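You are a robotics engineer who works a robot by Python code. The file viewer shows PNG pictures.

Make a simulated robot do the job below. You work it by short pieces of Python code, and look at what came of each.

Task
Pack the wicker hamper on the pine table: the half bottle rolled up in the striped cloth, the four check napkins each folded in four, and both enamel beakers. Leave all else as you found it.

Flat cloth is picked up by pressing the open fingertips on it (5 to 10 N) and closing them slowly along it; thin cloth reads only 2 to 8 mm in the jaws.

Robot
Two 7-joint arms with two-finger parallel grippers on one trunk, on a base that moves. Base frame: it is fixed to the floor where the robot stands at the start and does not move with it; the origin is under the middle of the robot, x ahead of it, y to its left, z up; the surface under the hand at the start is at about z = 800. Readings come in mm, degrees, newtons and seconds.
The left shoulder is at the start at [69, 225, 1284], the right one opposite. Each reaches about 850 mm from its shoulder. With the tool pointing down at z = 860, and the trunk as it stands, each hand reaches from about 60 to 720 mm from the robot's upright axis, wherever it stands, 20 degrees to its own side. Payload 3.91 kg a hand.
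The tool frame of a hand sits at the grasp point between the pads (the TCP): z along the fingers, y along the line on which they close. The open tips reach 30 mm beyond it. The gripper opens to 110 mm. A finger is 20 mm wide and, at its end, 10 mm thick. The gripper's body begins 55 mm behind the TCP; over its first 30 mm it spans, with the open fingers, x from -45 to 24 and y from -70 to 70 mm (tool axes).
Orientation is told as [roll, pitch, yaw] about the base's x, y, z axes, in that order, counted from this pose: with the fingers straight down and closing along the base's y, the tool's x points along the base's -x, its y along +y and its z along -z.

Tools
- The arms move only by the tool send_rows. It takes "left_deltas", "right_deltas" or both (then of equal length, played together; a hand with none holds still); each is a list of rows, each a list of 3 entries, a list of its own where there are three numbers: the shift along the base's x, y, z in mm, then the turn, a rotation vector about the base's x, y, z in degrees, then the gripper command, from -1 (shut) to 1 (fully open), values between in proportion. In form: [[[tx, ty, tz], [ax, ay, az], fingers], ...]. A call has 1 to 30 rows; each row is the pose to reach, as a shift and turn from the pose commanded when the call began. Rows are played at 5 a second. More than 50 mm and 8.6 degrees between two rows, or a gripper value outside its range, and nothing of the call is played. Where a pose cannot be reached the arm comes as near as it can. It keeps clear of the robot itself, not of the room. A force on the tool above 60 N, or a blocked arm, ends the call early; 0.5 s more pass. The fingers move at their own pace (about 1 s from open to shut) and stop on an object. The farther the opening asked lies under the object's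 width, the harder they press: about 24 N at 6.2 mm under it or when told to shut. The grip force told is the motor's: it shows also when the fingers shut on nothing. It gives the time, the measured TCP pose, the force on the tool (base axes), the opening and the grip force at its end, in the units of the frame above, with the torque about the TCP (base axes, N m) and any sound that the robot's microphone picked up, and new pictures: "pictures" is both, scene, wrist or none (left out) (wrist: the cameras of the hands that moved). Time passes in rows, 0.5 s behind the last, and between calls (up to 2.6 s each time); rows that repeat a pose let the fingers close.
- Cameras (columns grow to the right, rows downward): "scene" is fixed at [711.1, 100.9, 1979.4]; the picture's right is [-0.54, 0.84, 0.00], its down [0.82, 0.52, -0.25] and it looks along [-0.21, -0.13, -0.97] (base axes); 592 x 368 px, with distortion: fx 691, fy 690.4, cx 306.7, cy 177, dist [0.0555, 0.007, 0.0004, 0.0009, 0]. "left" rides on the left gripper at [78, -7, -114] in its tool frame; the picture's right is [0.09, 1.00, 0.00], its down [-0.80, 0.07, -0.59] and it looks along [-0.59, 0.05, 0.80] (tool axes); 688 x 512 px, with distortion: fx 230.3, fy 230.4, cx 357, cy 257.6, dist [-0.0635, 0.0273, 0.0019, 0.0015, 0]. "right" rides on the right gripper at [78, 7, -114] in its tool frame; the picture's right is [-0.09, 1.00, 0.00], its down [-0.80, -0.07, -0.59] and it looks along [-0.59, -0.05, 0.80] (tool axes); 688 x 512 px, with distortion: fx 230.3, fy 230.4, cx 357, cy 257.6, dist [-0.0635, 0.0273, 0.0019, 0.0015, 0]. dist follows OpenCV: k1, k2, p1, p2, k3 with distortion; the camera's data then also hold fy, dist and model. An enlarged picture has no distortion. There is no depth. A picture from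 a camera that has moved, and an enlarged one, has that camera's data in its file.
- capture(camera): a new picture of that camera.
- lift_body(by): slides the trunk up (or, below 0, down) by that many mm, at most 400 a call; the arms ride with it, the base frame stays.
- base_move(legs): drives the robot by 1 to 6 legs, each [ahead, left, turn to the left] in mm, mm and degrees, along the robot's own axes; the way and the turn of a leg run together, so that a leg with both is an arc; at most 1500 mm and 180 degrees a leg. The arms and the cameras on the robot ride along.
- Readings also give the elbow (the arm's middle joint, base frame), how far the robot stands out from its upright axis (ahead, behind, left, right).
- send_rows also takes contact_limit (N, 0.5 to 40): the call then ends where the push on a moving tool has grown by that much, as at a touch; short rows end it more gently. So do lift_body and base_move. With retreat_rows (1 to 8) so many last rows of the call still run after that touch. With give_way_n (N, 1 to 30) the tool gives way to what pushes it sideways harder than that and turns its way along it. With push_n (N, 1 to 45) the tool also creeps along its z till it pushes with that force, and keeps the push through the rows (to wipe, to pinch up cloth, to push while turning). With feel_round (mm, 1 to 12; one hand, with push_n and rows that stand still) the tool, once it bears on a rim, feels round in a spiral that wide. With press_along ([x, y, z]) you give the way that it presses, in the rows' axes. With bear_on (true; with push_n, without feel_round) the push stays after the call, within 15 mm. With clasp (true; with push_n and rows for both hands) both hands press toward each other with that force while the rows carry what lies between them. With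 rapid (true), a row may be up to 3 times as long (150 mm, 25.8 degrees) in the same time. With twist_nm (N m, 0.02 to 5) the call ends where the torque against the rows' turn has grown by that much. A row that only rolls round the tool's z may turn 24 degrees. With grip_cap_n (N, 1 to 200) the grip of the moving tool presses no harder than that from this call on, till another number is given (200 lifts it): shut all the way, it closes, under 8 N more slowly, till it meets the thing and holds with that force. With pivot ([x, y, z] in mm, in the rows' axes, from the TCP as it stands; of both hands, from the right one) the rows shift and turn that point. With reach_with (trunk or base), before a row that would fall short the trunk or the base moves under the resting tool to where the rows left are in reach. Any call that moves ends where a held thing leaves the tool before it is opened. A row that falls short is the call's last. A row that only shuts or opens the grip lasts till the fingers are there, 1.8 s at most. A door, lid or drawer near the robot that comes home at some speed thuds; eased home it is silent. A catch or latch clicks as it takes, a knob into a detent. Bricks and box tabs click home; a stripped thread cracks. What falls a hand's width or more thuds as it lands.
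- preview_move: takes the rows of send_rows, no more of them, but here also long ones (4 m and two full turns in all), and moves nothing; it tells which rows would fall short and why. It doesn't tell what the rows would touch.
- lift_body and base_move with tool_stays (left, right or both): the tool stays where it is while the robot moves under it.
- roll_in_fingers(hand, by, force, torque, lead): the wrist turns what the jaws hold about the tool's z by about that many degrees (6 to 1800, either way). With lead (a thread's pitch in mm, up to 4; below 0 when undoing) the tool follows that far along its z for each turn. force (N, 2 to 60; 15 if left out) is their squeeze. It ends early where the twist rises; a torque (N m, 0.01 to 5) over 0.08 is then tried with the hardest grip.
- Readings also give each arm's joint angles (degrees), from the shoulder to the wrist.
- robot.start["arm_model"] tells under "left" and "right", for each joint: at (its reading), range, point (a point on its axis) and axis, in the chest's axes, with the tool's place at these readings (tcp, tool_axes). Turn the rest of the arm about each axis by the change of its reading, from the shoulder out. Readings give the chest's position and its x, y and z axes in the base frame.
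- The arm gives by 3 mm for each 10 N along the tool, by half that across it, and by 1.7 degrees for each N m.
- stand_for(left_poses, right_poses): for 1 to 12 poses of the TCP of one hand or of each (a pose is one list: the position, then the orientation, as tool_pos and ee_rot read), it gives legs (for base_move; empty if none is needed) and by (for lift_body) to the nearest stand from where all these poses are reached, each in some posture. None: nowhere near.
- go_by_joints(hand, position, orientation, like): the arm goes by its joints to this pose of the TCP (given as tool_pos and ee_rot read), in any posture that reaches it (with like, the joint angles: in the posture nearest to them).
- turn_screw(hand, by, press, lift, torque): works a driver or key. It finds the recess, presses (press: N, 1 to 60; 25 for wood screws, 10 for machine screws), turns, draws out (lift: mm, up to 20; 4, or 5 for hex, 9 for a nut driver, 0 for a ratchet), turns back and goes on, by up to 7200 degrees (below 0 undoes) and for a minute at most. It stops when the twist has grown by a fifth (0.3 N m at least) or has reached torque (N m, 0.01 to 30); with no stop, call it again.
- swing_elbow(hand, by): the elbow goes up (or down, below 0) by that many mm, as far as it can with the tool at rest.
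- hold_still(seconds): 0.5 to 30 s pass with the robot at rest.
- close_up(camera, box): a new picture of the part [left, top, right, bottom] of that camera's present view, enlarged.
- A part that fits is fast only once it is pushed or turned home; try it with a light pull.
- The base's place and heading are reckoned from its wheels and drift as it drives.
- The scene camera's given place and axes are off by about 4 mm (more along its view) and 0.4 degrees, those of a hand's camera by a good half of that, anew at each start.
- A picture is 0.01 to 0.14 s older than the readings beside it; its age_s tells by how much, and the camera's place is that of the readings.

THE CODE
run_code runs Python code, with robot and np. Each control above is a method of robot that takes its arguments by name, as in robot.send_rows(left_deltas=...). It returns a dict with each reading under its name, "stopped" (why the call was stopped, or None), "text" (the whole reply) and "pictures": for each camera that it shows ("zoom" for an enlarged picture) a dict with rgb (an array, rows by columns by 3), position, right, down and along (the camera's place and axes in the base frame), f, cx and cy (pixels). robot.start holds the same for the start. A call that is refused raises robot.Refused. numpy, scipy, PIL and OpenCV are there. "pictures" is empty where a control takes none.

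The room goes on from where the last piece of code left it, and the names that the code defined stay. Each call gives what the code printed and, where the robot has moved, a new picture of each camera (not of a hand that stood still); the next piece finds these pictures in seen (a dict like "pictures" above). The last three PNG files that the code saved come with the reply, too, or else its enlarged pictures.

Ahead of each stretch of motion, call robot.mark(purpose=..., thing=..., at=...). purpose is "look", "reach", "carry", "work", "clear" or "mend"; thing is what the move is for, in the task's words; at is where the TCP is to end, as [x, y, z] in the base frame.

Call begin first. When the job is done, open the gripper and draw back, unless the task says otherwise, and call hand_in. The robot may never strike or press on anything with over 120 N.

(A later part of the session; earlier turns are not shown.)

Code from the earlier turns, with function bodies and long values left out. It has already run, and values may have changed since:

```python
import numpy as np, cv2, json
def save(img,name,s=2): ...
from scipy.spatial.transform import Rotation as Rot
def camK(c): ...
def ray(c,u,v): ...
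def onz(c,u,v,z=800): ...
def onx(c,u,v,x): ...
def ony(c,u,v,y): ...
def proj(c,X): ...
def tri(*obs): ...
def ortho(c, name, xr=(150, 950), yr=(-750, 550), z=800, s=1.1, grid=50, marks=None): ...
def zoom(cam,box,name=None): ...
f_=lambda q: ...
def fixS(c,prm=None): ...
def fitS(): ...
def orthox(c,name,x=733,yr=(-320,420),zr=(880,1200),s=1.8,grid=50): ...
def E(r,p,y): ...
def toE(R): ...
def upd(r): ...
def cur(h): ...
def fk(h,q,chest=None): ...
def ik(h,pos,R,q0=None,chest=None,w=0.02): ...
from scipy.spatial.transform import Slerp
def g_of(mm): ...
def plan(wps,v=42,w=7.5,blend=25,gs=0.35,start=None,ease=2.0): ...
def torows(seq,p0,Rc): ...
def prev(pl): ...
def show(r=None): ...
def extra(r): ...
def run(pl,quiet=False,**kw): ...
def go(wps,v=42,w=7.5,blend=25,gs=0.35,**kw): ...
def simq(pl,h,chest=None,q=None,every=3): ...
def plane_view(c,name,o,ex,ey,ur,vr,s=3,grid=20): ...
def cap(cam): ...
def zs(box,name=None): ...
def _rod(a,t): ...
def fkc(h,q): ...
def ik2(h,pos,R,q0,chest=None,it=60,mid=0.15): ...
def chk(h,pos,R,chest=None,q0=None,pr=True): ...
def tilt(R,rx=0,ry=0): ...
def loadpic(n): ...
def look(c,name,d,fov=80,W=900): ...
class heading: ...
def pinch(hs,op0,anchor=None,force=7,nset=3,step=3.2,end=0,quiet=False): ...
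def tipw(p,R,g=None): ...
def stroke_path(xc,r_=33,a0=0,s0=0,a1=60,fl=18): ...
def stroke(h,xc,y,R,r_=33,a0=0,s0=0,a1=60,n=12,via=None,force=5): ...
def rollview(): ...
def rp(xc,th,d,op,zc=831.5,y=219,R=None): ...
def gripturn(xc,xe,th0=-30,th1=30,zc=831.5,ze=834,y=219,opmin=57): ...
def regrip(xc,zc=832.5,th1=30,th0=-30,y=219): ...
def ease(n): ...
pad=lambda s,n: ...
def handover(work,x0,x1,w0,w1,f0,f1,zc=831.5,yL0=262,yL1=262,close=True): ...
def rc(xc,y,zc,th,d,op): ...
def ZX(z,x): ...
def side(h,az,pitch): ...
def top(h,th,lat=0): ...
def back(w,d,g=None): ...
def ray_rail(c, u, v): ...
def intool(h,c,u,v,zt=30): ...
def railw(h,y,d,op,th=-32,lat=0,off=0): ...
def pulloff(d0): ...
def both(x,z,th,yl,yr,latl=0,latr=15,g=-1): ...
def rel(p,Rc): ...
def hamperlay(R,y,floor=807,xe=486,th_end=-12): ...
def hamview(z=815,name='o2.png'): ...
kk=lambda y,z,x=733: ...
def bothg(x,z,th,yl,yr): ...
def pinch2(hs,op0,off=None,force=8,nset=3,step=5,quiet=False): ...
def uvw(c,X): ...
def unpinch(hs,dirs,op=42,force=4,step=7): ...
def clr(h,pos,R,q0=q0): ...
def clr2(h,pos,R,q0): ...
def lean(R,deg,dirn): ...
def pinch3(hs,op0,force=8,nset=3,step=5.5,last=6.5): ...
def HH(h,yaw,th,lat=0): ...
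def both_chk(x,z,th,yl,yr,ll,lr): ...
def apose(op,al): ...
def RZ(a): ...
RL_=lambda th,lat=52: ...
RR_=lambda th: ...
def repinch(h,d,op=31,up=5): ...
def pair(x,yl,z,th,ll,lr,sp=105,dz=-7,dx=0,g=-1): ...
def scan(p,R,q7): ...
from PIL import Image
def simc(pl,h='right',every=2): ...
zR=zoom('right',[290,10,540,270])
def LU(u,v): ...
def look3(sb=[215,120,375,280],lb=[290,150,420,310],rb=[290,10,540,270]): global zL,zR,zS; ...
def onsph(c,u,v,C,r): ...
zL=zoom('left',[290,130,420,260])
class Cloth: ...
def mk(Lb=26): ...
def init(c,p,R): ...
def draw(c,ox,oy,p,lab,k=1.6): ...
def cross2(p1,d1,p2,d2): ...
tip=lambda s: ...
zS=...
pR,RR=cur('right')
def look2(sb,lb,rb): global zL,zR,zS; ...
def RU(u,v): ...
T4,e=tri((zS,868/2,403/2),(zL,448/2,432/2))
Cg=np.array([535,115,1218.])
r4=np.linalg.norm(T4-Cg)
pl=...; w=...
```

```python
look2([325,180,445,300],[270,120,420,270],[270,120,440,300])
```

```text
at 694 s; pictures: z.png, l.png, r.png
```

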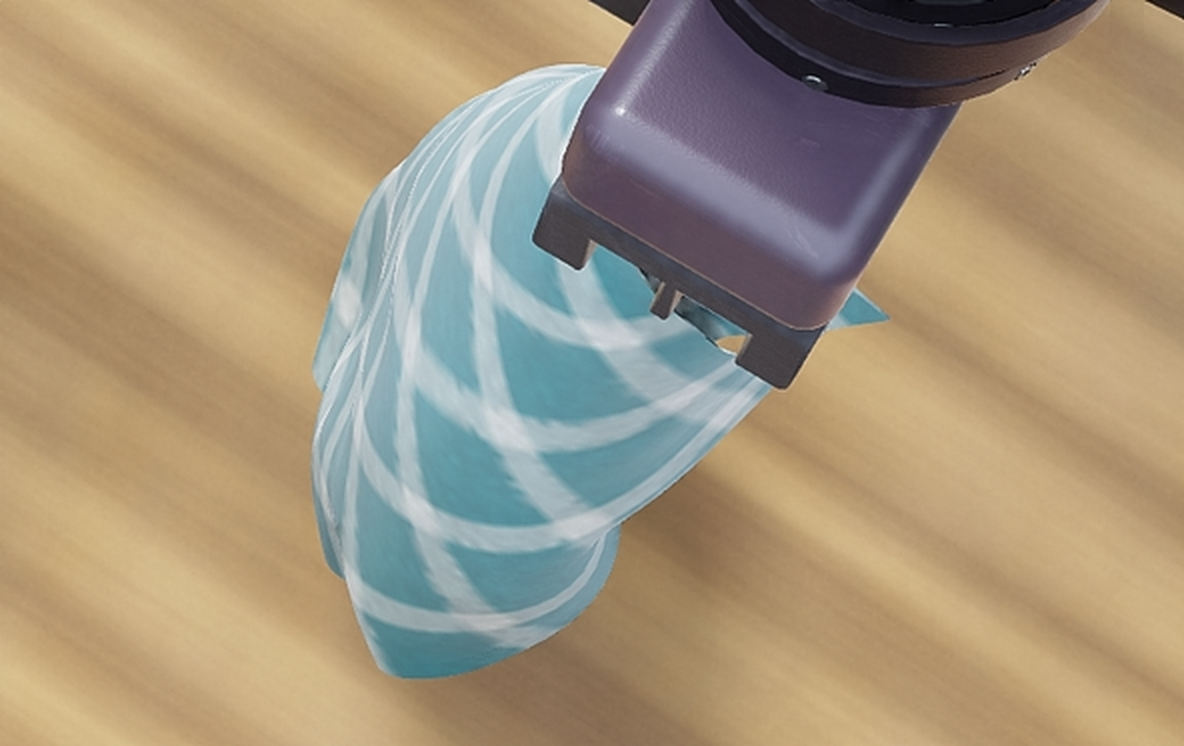

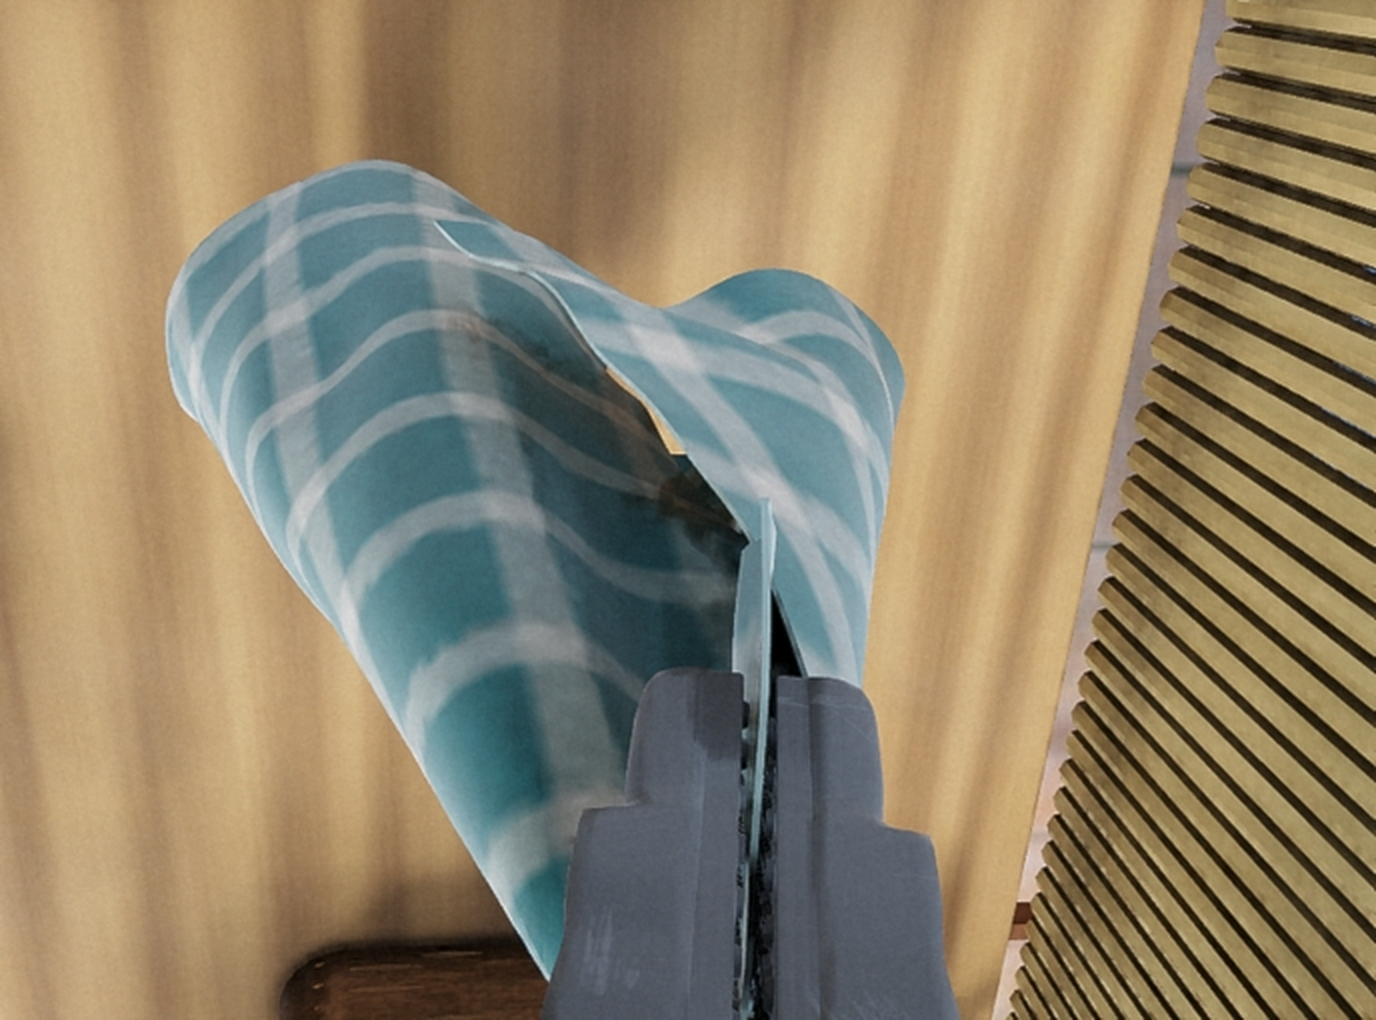

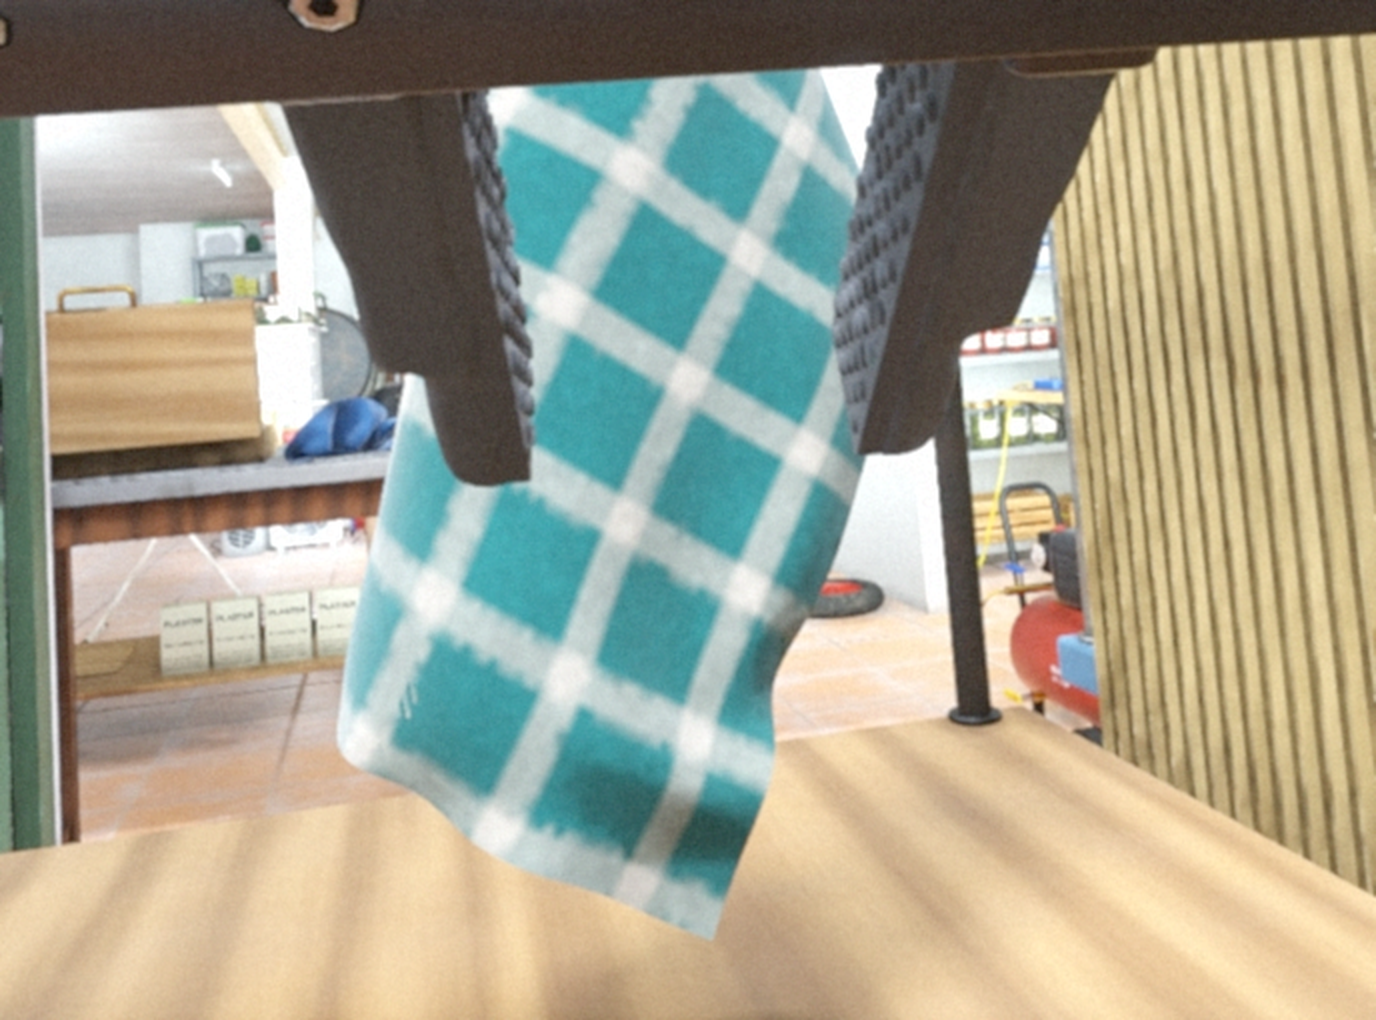

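```python
T4,e=tri((zS,888/2,318/2),(zL,434/2,221/2));print('T4',T4.round(0),e)
X,e=tri((zS,622/2,523/2),(zL,662/2,309/2));print('notch',X.round(0),e)
X,e=tri((zS,400/2,678/2),(zL,903/2,385/2));print('lobe',X.round(0),e)
X,e=tri((zS,540/2,648/2),(zL,790/2,270/2));print('lobe2',X.round(0),e)
X,e=tri((zS,320/2,390/2),RU(713,938));print('T1?',X.round(0),e)
X,e=tri((zS,340/2,578/2),RU(775,690));print('edge',X.round(0),e)
X,e=tri((zL,185/2,410/2),RU(340,750));print('left lobe',X.round(0),e)
X,e=tri((zS,735/2,345/2),(zL,650/2,415/2));print('gap',X.round(0),e)
for z_ in (1100,1050,1000): print(z_,onz(zL,434/2,221/2,z_).round(0),onz(zS,888/2,318/2,z_).round(0))
```

```text
T4 [ 506.  146. 1112.] [2.8, 2.8]
notch [ 555.  122. 1029.] [6.3, 6.3]
lobe [ 612.  101. 1015.] [2.2, 2.2]
lobe2 [ 587.  123. 1000.] [3.6, 3.6]
T1? [537.  49. 857.] [8.0, 8.0]
edge [574.  83. 903.] [15.1, 15.1]
left lobe [442.  60. 912.] [1.4, 1.4]
gap [ 534.  124. 1135.] [0.5, 0.5]
1100 [ 504.  142. 1100.] [ 505.  149. 1100.]
1050 [ 505.  134. 1050.] [ 493.  152. 1050.]
1000 [ 507.  126. 1000.] [ 481.  155. 1000.]
at 694 s; pictures: none, as the robot has not moved
```

```python
RL0=HH('left',-90,-12,-3)
def rollplan(delta,pend,Rend=None,w=13):
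    n=6;p0=tip(cur('left'));wp=[]
    for i in range(1,n+1):
        f=i/n;R=RZ(delta*f)*RL0
        if Rend is not None: R=Rot.from_rotvec((Rend*(RZ(delta)*RL0).inv()).as_rotvec()*f)*R
        wp.append(tipw(p0+(np.array(pend)-p0)*f,R,-1))
    return plan({'left':wp},v=30,w=8,blend=10)
for delta,pend in[(-225,[500,120,1200]),(-225,[530,130,1195]),(-215,[500,120,1200])]:
    pl=rollplan(delta,pend);print(delta,pend,len(pl['left']));simq(pl,'left',every=6);r=prev(pl)
```

```text
-225 [500, 120, 1200] 30
0 [ 529.  113. 1247.] [ 136.   21. -117.   90.  -79.   31.   60.] 0.0 0.0 elbow [ 273.  317. 1497.]
6 [ 523.  119. 1243.] [ 139.   28. -121.   95.  -69.   36.   17.] 0.0 0.0 elbow [ 256.  352. 1494.]
12 [ 519.  123. 1239.] [ 141.   26. -129.   91.  -62.   49.  -31.] 0.0 0.0 elbow [ 252.  343. 1504.]
18 [ 517.  123. 1236.] [ 145.   15. -143.   86.  -51.   66.  -75.] 0.0 0.0 elbow [ 252.  289. 1526.]
24 [ 512.  120. 1232.] [ 143.    4. -146.   79.  -63.   72. -132.] 0.0 0.0 elbow [ 265.  234. 1525.]
29 [ 506.  117. 1229.] [ 144.   -1. -146.   80.  -67.   69. -168.] 0.0 0.0 elbow [ 261.  210. 1527.]
left hand would fall short: row 24, 25, 26, 27, 28, 29, 30 (row 24: joint 5, 7 at its end (1 is at the shoulder); short by 2.0 mm and 49.0 degrees; another posture of the arm reaches the last pose; with reach_with the robot looks for a place from which the rows are in reach)
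-225 [530, 130, 1195] 30
0 [ 529.  113. 1246.] [ 136.   21. -117.   90.  -79.   31.   60.] 0.0 0.0 elbow [ 274.  317. 1496.]
6 [ 529.  121. 1242.] [ 139.   28. -121.   94.  -69.   36.   16.] 0.0 0.0 elbow [ 258.  349. 1494.]
12 [ 532.  127. 1237.] [ 141.   25. -131.   88.  -61.   50.  -32.] 0.0 0.0 elbow [ 257.  336. 1503.]
18 [ 536.  129. 1232.] [ 143.   12. -146.   81.  -49.   68.  -77.] 0.0 0.0 elbow [ 261.  278. 1522.]
24 [ 537.  128. 1228.] [ 136.    1. -146.   67.  -77.   72. -148.] 0.0 0.0 elbow [ 291.  218. 1499.]
29 [ 536.  127. 1224.] [ 139.    0. -146.   74.  -70.   67. -171.] 3.7 2.5 elbow [ 277.  214. 1513.]
left hand would fall short: row 24, 25, 26, 27, 28, 29, 30 (row 24: joint 3, 5, 7 at its end (1 is at the shoulder); short by 1.0 mm and 43.0 degrees; the last pose is in reach with the trunk moved by 50.0 mm; with reach_with the robot looks for a place from which the rows are in reach)
-215 [500, 120, 1200] 29
0 [ 529.  113. 1247.] [ 136.   21. -117.   90.  -79.   31.   61.] 0.0 0.0 elbow [ 273.  317. 1497.]
6 [ 522.  119. 1243.] [ 139.   28. -121.   95.  -69.   36.   17.] 0.0 0.0 elbow [ 256.  352. 1494.]
12 [ 519.  123. 1239.] [ 141.   27. -129.   92.  -62.   49.  -30.] 0.0 0.0 elbow [ 251.  345. 1503.]
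18 [ 516.  123. 1235.] [ 145.   15. -142.   86.  -52.   65.  -74.] 0.0 0.0 elbow [ 251.  292. 1526.]
24 [ 510.  120. 1231.] [ 143.    5. -146.   80.  -61.   72. -129.] 0.0 0.0 elbow [ 263.  237. 1526.]
28 [ 506.  118. 1229.] [ 143.    1. -146.   79.  -67.   70. -158.] 0.0 0.0 elbow [ 263.  216. 1526.]
left hand would fall short: row 24, 25, 26, 27, 28, 29 (row 24: joint 5, 7 at its end (1 is at the shoulder); short by 2.0 mm and 51.0 degrees; another posture of the arm reaches the last pose; with reach_with the robot looks for a place from which the rows are in reach)
at 694 s; pictures: scene
```

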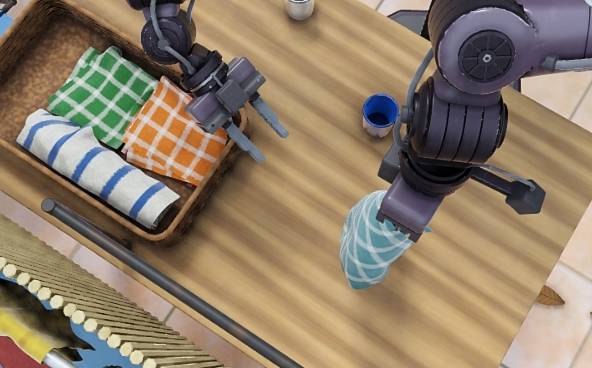

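```python
_tr=torows
def torows(seq,p0,Rc):
    rows=_tr(seq,p0,Rc);last=np.zeros(3)
    for rw in rows:
        v=np.array(rw[1],float);n=np.linalg.norm(v)
        if n>90:
            v2=v-360*v/n
            if np.linalg.norm(v2-last)<np.linalg.norm(v-last): v=v2
        rw[1]=[float(a) for a in v];last=v
    return rows
for delta,pend,th in[(-222,[505,120,1200],-3),(-215,[505,120,1200],0)]:
    pl=rollplan(delta,pend,HH('left',-90+delta,th,0));print(delta,pend,len(pl['left']));simq(pl,'left',every=6);r=prev(pl)
```

```text
-222 [505, 120, 1200] 30
0 [ 529.  113. 1247.] [ 136.   22. -117.   91.  -79.   30.   61.] 0.0 0.0 elbow [ 273.  318. 1497.]
6 [ 522.  120. 1243.] [ 139.   31. -120.   99.  -67.   32.   19.] 0.0 0.0 elbow [ 251.  365. 1491.]
12 [ 518.  124. 1239.] [ 142.   32. -127.   98.  -59.   41.  -27.] 0.0 0.0 elbow [ 240.  372. 1495.]
18 [ 515.  125. 1235.] [ 146.   25. -136.   95.  -52.   52.  -72.] 0.0 0.0 elbow [ 237.  340. 1517.]
24 [ 510.  122. 1232.] [ 151.   14. -146.   95.  -42.   58. -111.] 0.0 0.0 elbow [ 225.  289. 1545.]
29 [ 503.  120. 1230.] [ 154.   11. -146.   98.  -43.   54. -142.] 0.0 0.0 elbow [ 215.  269. 1555.]
every row is in reach
-215 [505, 120, 1200] 29
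0 [ 529.  113. 1247.] [ 136.   22. -117.   91.  -79.   30.   61.] 0.0 0.0 elbow [ 273.  318. 1497.]
6 [ 522.  120. 1242.] [ 139.   31. -120.   98.  -68.   32.   19.] 0.0 0.0 elbow [ 252.  363. 1491.]
12 [ 518.  124. 1239.] [ 142.   32. -127.   97.  -59.   42.  -28.] 0.0 0.0 elbow [ 242.  368. 1496.]
18 [ 515.  125. 1235.] [ 146.   24. -137.   93.  -52.   54.  -72.] 0.0 0.0 elbow [ 240.  332. 1519.]
24 [ 510.  122. 1232.] [ 150.   13. -146.   93.  -44.   60. -113.] 0.0 0.0 elbow [ 230.  280. 1544.]
28 [ 505.  120. 1230.] [ 152.   10. -146.   95.  -46.   57. -138.] 0.0 0.0 elbow [ 223.  264. 1551.]
every row is in reach
at 694 s; pictures: scene
```

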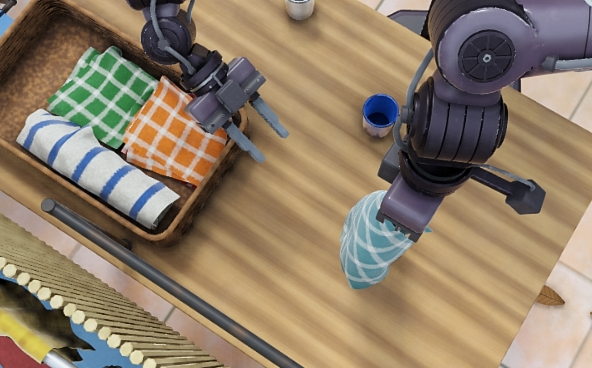

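```python
delta=-230
pl=rollplan(delta,[505,120,1200],HH('left',-90+delta,-6,0));N=len(pl['left'])
RRg=RZ(4)*HH('right',90,0,58);w=tipw([508,-25,1150],RRg,g_of(40));p0,Rc=cur('right')
s_=ease(N);sl=Slerp([0,1],Rot.concatenate([Rc,RRg]))
pl['right']=[(p0+(w[0]-p0)*f,sl(min(f,1)),g_of(40)) for f in s_]
simc(pl,every=10);r=prev(pl)
if 'every row' in r['text']:
    robot.mark(purpose='reach',thing='side corner of the hanging teal napkin, turned toward the right hand',at=list(map(float,w[0].round(0))))
    r=run(pl)
```

```text
0 [ 492. -128. 1014.] q [  94.   62. -122.  104.  -13.   30.   62.] err 0 0.0 elbow [ 226. -483. 1297.] wrist [ 465. -288. 1114.] post 158
10 [ 497. -104. 1061.] q [ 100.   59. -120.  105.  -18.   33.   65.] err 0 0.0 elbow [ 237. -475. 1314.] wrist [ 482. -265. 1161.] post 168
20 [ 504.  -73. 1121.] q [ 105.   55. -116.  103.  -22.   39.   69.] err 0 0.0 elbow [ 254. -460. 1337.] wrist [ 504. -234. 1222.] post 184
30 [ 510.  -50. 1166.] q [ 109.   50. -113.  100.  -25.   43.   72.] err 0 0.0 elbow [ 268. -444. 1355.] wrist [ 521. -211. 1267.] post 199
every row is in reach
  >> left joints allow a turn about the tool's z of: [130.0, -230.0]
  >> right joints allow a turn about the tool's z of: [110.0, -250.0]
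  >> stops so far: 1
  >> left joints allow a turn about the tool's z of: [20.0, -330.0]
  >> right joints allow a turn about the tool's z of: [110.0, -260.0]
  >> stops so far: 1
L [501.2, 120.3, 1229.9] [-3.7, -4.4, 40.2] F [2.3, -0.5, -0.3] op 1.8 gf 23.3 q [148, 20, -132, 99, -62, 44, -158]
R [509.4, -50.6, 1165.5] [0.6, -57.8, 93.6] F [-1.4, 1.4, 1.9] op 39.7 gf 0.1 q [109, 50, -112, 101, -26, 43, 72]
t 702.0 chest [3.8, -2.0, 1295.7] base [3.9, 0.6, -0.1]
at 702 s; pictures: scene, right, left
```

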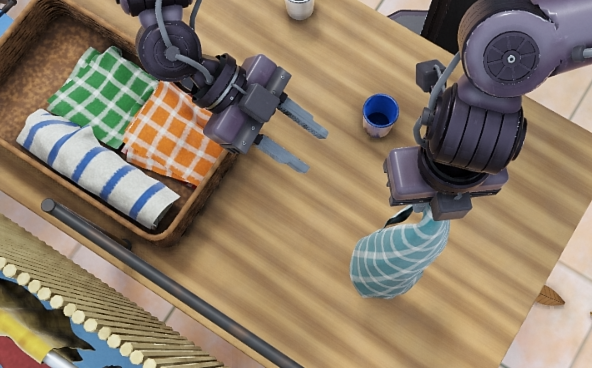

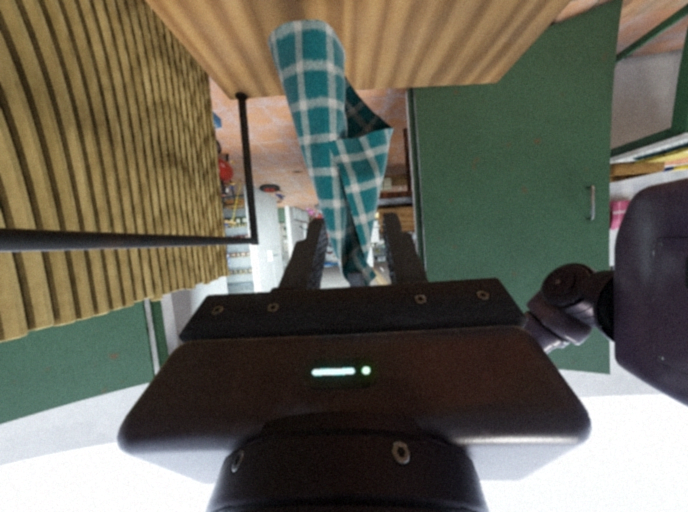

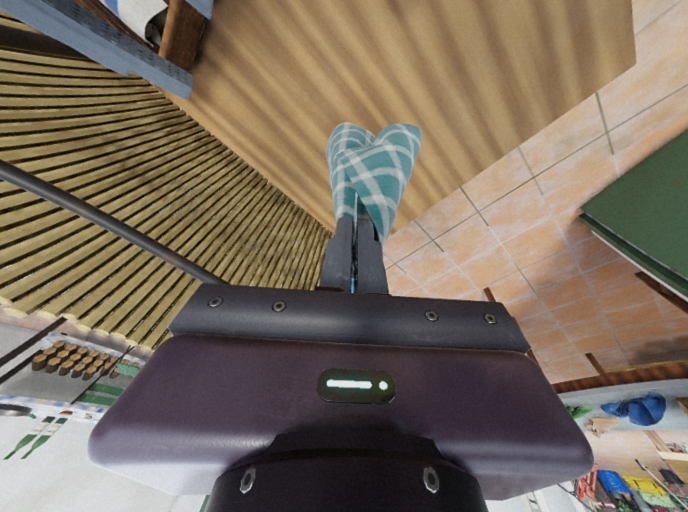

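```python
look2([290,140,450,290],[270,120,420,270],[270,90,440,290])
```

```text
at 705 s; pictures: z.png, l.png, r.png
```

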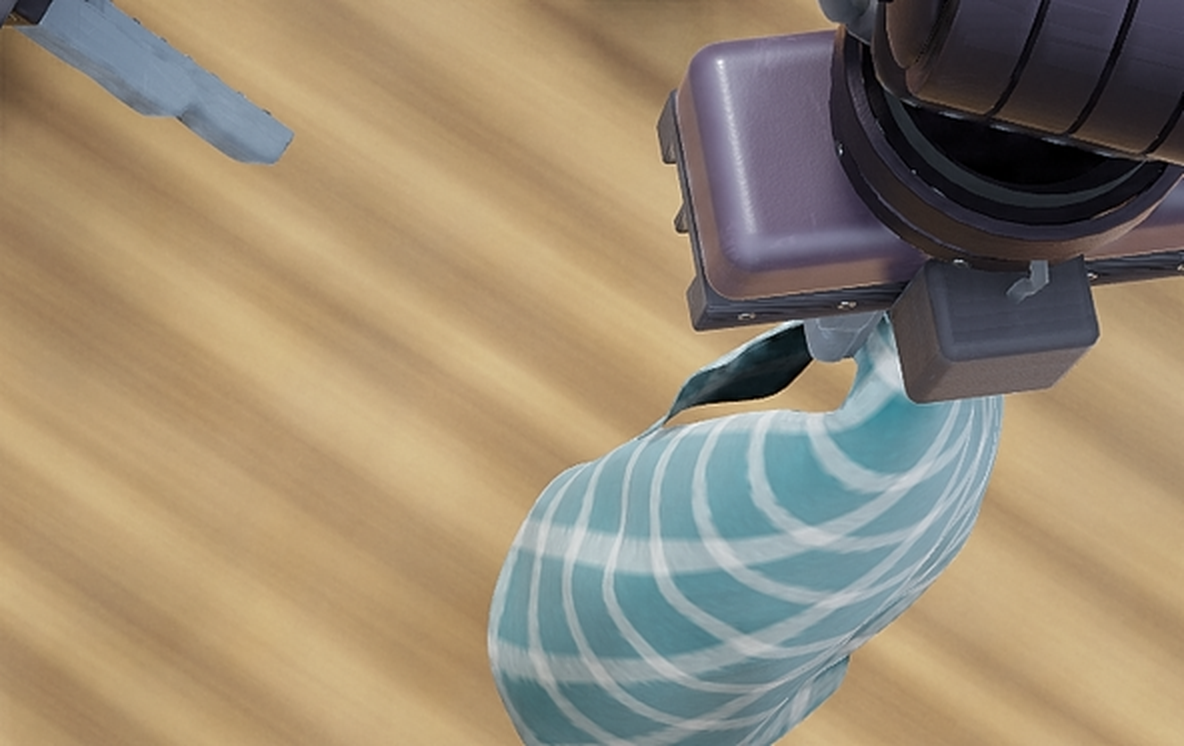

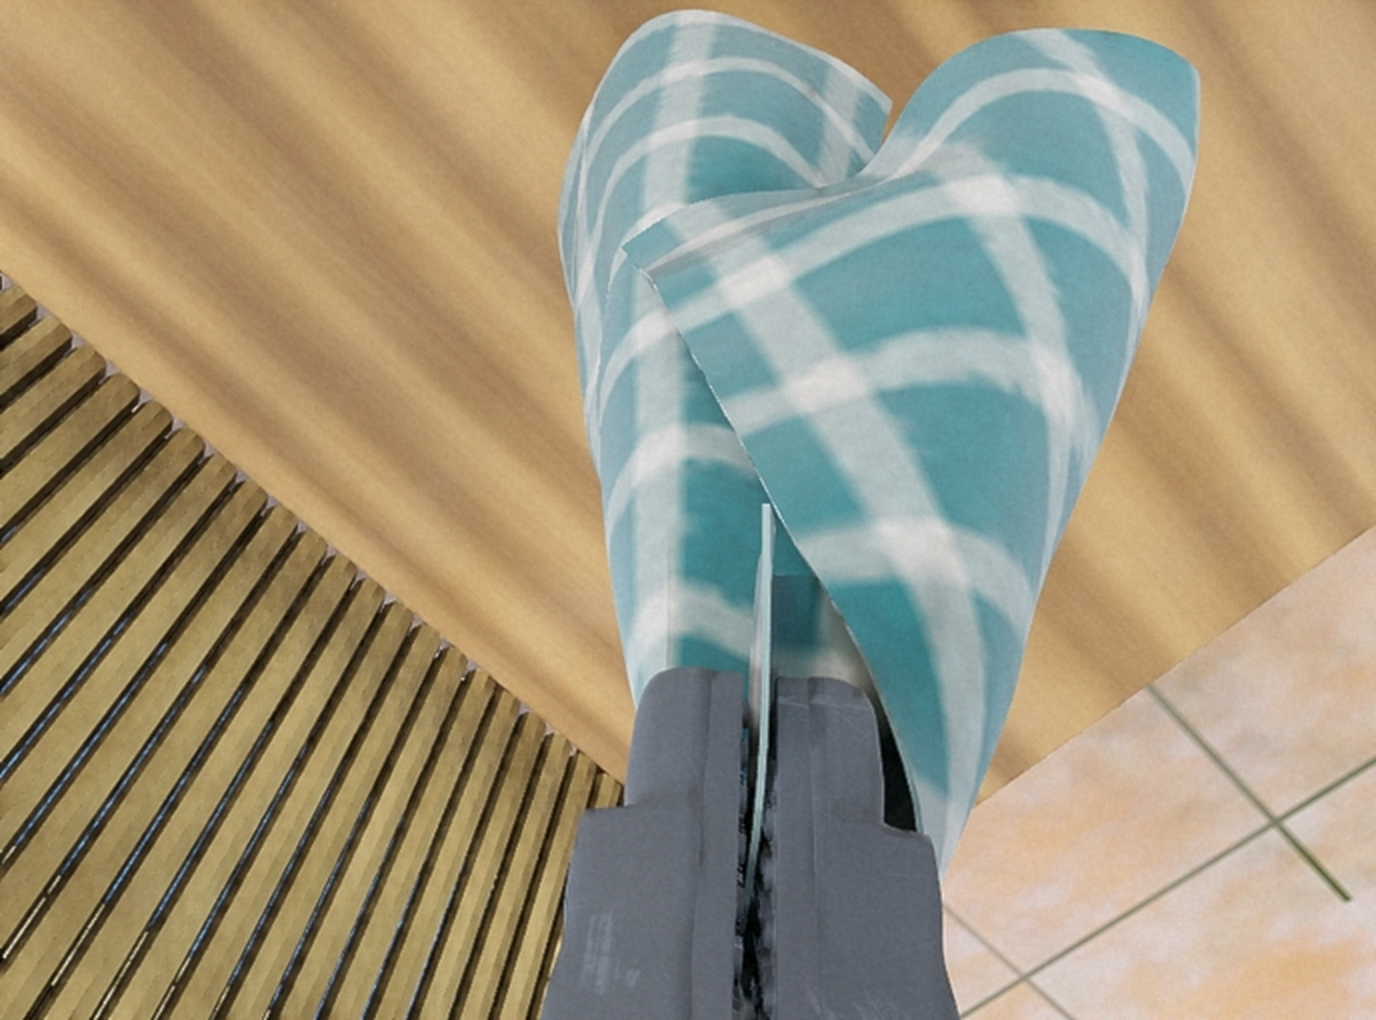

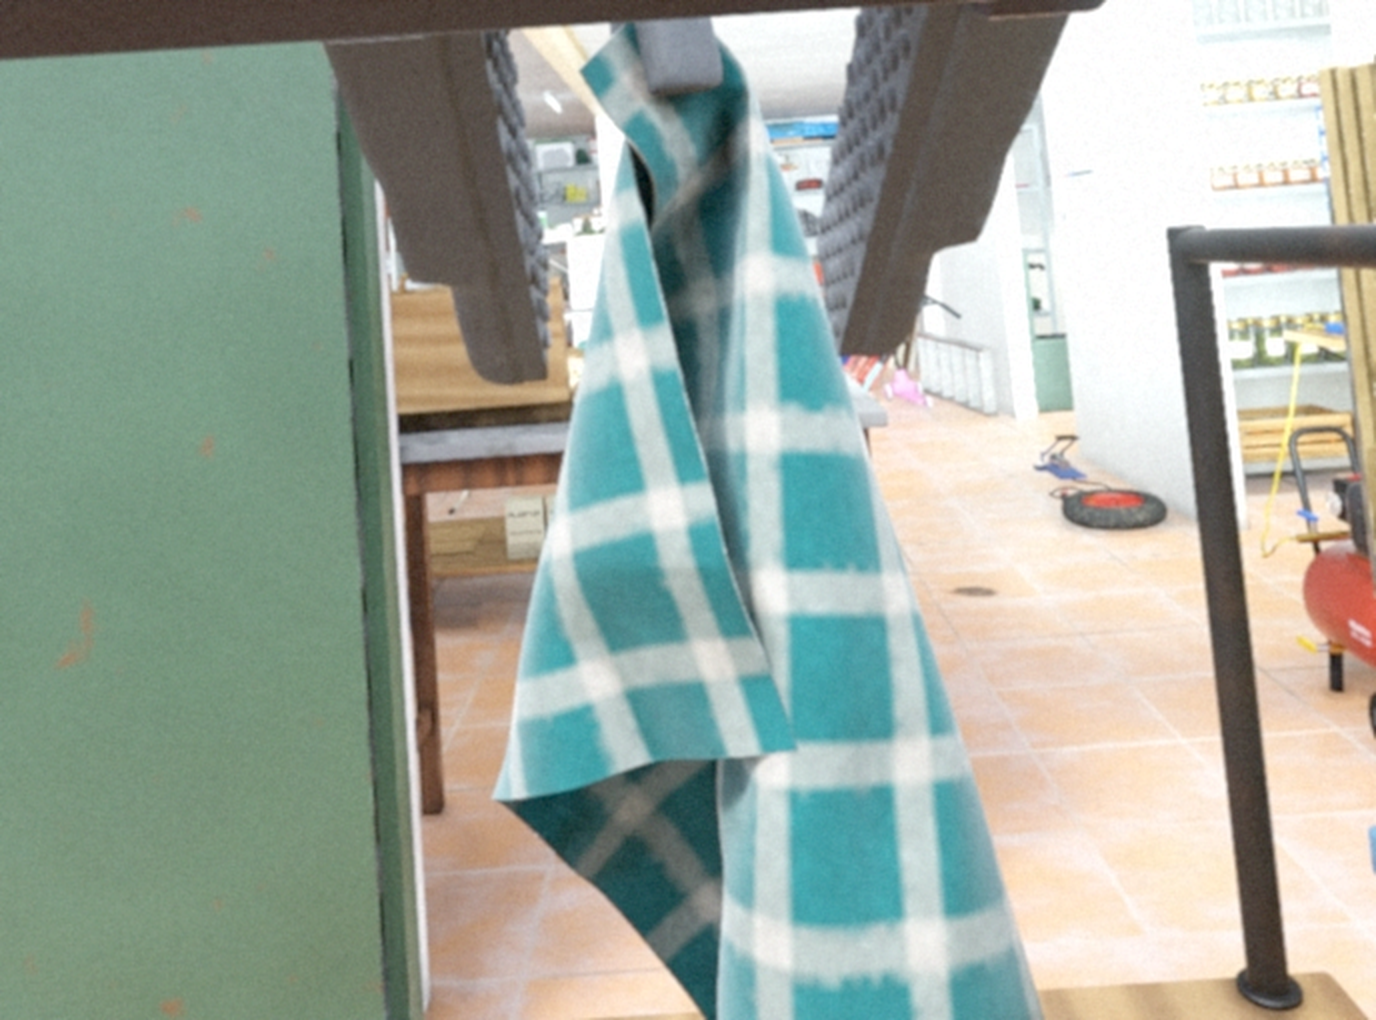

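```python
T4,e=tri(RU(795,750),(zL,623/2,247/2));print('T4',T4.round(0),e,proj(zS,T4)*2)
for nm,a,b in[('s1',(738,757),(690,205)),('s2',(632,768),(880,175)),('fold',(497,798),(1060,30)),('cross1',(712,660),(750,280)),('cross2',(668,508),(825,385)),('cross3',(600,678),(985,195)),('edge',(765,655),(660,305)),('edge2',(712,497),(735,425))]:
    X,e=tri(RU(*a),(zL,b[0]/2,b[1]/2));print(nm,X.round(0),e)
for nm,a,b in[('lobeA',(765,428),(660,445)),('lobeB',(770,595),(655,325)),('lobeC',(772,770),(665,215)),('lobeD',(775,945),(680,130))]:
    X,e=tri(RU(*a),(zL,b[0]/2,b[1]/2));print(nm,X.round(0),e)
zS2=zs([350,190,430,260]);Image.fromarray(zS2['rgb']).resize((1184,746),Image.LANCZOS).save('z.png')
```

```text
T4 [ 527.   92. 1039.] [3.6, 3.6] [[646.26763469 447.32406547]]
s1 [ 513.   96. 1036.] [3.6, 3.6]
s2 [ 486.  118. 1026.] [4.1, 4.1]
fold [ 448.  124. 1017.] [3.4, 3.4]
cross1 [ 509.  110. 1055.] [4.1, 4.1]
cross2 [ 501.  124. 1091.] [4.9, 4.9]
cross3 [ 475.  131. 1043.] [0.9, 0.9]
edge [ 523.  101. 1058.] [4.3, 4.3]
edge2 [ 514.  117. 1095.] [5.9, 5.9]
lobeA [ 525.  109. 1111.] [0.8, 0.8]
lobeB [ 523.  101. 1072.] [2.3, 2.3]
lobeC [ 520.   94. 1033.] [2.4, 2.4]
lobeD [517.  89. 996.] [2.0, 2.0]
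at 705 s; pictures: z.png
```

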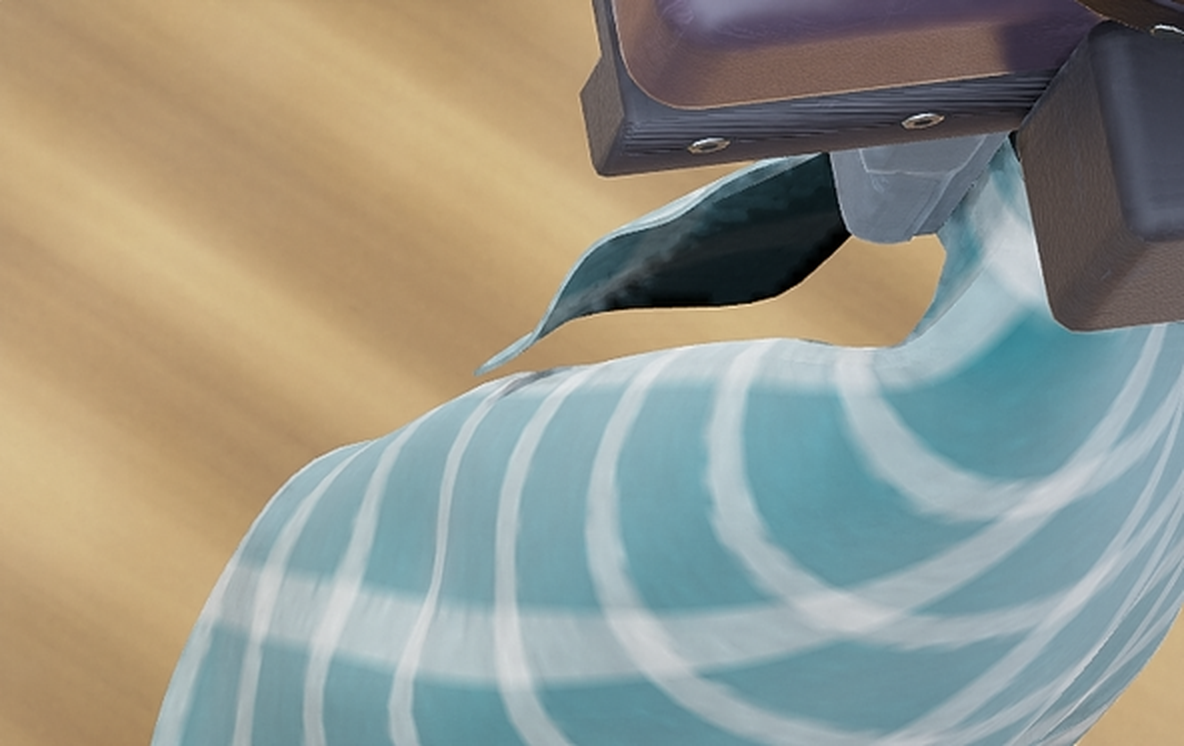

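```python
SU=lambda u,v:(zS2,u/2,v/2)
T4,e=tri(RU(795,750),SU(477,373));print('T4',T4.round(0),e)
def match(ru,curve):
    c=np.array(curve,float);t=np.linspace(0,len(c)-1,200);cc=np.c_[np.interp(t,range(len(c)),c[:,0]),np.interp(t,range(len(c)),c[:,1])]
    o=[tri(RU(*ru),SU(*q)) for q in cc];k=np.argmin([a[1][0] for a in o]);return o[k][0].round(0),o[k][1][0],cc[k].round(0)
edge=[(477,373),(535,330),(555,293),(598,243),(690,205),(760,165),(810,155)]
for ru in[(765,655),(735,575),(712,497),(680,350)]: print('edge',ru,match(ru,edge))
rim=[(477,373),(540,340),(570,320),(640,308),(760,303),(800,280),(848,235)]
for ru in[(738,757),(690,759),(632,768)]: print('rim',ru,match(ru,rim))
for nm,a,b in[('A',(765,428),(755,352)),('B',(770,595),(660,365)),('C',(772,770),(575,385)),('A2',(765,275),(855,375)),('Cx',(905,762),(505,615)),('Bx',(893,590),(630,625))]:
    X,e=tri(RU(*a),SU(*b));print(nm,X.round(0),e)
for z_,ring in[(1072,[(660,355),(615,420),(597,490),(600,560),(630,625)]),(1033,[(575,370),(525,440),(505,520),(505,615)]),(1111,[(755,342),(725,400),(725,480),(770,560)])]:
    print(z_,[onz(*SU(*q),z_).round(0)[:2] for q in ring])
```

```text
T4 [ 523.   86. 1040.] [0.4, 0.4]
edge (765, 655) (array([ 519.,   90., 1061.]), 0.1, array([533., 332.]))
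edge (735, 575) (array([ 513.,   90., 1080.]), 0.1, array([575., 269.]))
edge (712, 497) (array([ 509.,   94., 1098.]), 0.0, array([633., 229.]))
edge (680, 350) (array([ 504.,  102., 1133.]), 0.0, array([750., 171.]))
rim (738, 757) (array([ 510.,   92., 1037.]), 0.0, array([567., 322.]))
rim (690, 759) (array([ 498.,  106., 1031.]), 0.0, array([696., 306.]))
rim (632, 768) (array([ 482.,  116., 1025.]), 0.0, array([822., 259.]))
A [ 521.  114. 1111.] [3.5, 3.5]
B [ 519.  105. 1071.] [2.8, 2.8]
C [ 517.   98. 1031.] [1.3, 1.3]
A2 [ 525.  124. 1150.] [3.0, 3.0]
Cx [ 549.  105. 1028.] [2.9, 2.9]
Bx [ 550.  118. 1066.] [4.6, 4.6]
1072 [array([515., 105.]), array([525., 104.]), array([534., 107.]), array([541., 112.]), array([546., 119.])]
1033 [array([514.,  97.]), array([526.,  96.]), array([536.,  99.]), array([547., 106.])]
1111 [array([516., 113.]), array([524., 114.]), array([532., 119.]), array([538., 128.])]
at 705 s; pictures: none, as the robot has not moved
```

```python
RRg=RZ(38)*HH('right',90,0,58)
w1=tipw([521,55,1106],RRg,g_of(38));w2=tipw([501,82,1085],RRg,g_of(38));w3=tipw([493.5,97.3,1055],RRg,g_of(38))
pl=plan({'right':[w1,w2,w3]},v=22,w=6);simc(pl,every=4);r=prev(pl)
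if 'every row' in r['text']:
    robot.mark(purpose='reach',thing='side corner of the hanging teal napkin',at=list(map(float,w3[0].round(0))))
    r=go({'right':[w1]},v=22,w=6)
    look2([330,170,450,280],[270,120,420,270],[290,110,420,290])
```

```text
0 [ 511.  -45. 1162.] q [ 108.   48. -112.   98.  -25.   46.   71.] err 0 0.0 elbow [ 277. -435. 1354.] wrist [ 530. -204. 1264.] post 208
4 [ 528.   11. 1134.] q [ 105.   25. -118.   75.  -22.   67.   59.] err 0 0.0 elbow [ 342. -338. 1357.] wrist [ 604. -131. 1235.] post 264
8 [ 517.   63. 1093.] q [ 100.   12. -122.   64.  -19.   73.   55.] err 0 0.0 elbow [ 364. -273. 1336.] wrist [ 616.  -64. 1194.] post 282
10 [ 509.   77. 1071.] q [  97.   11. -122.   64.  -18.   70.   55.] err 0 0.0 elbow [ 367. -265. 1324.] wrist [ 608.  -50. 1172.] post 284
every row is in reach
  >> right joints allow a turn about the tool's z of: [170.0, -310.0]
  >> stops so far: 1
L [500.9, 120.2, 1230.1] [-3.7, -4.4, 40.2] F [-0.3, 0.5, -1.1] op 1.8 gf 24.1 q [148, 20, -132, 99, -62, 44, -158]
R [536.4, 35.0, 1122.6] [-0.5, -58.0, 128.1] F [-1.9, -0.5, 1.3] op 39.7 gf 0.0 q [103, 15, -122, 63, -20, 77, 55]
t 707.5 chest [3.9, -1.3, 1295.6] base [3.9, 0.6, -0.1]
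at 708 s; pictures: scene, right, z.png, l.png, r.png
```

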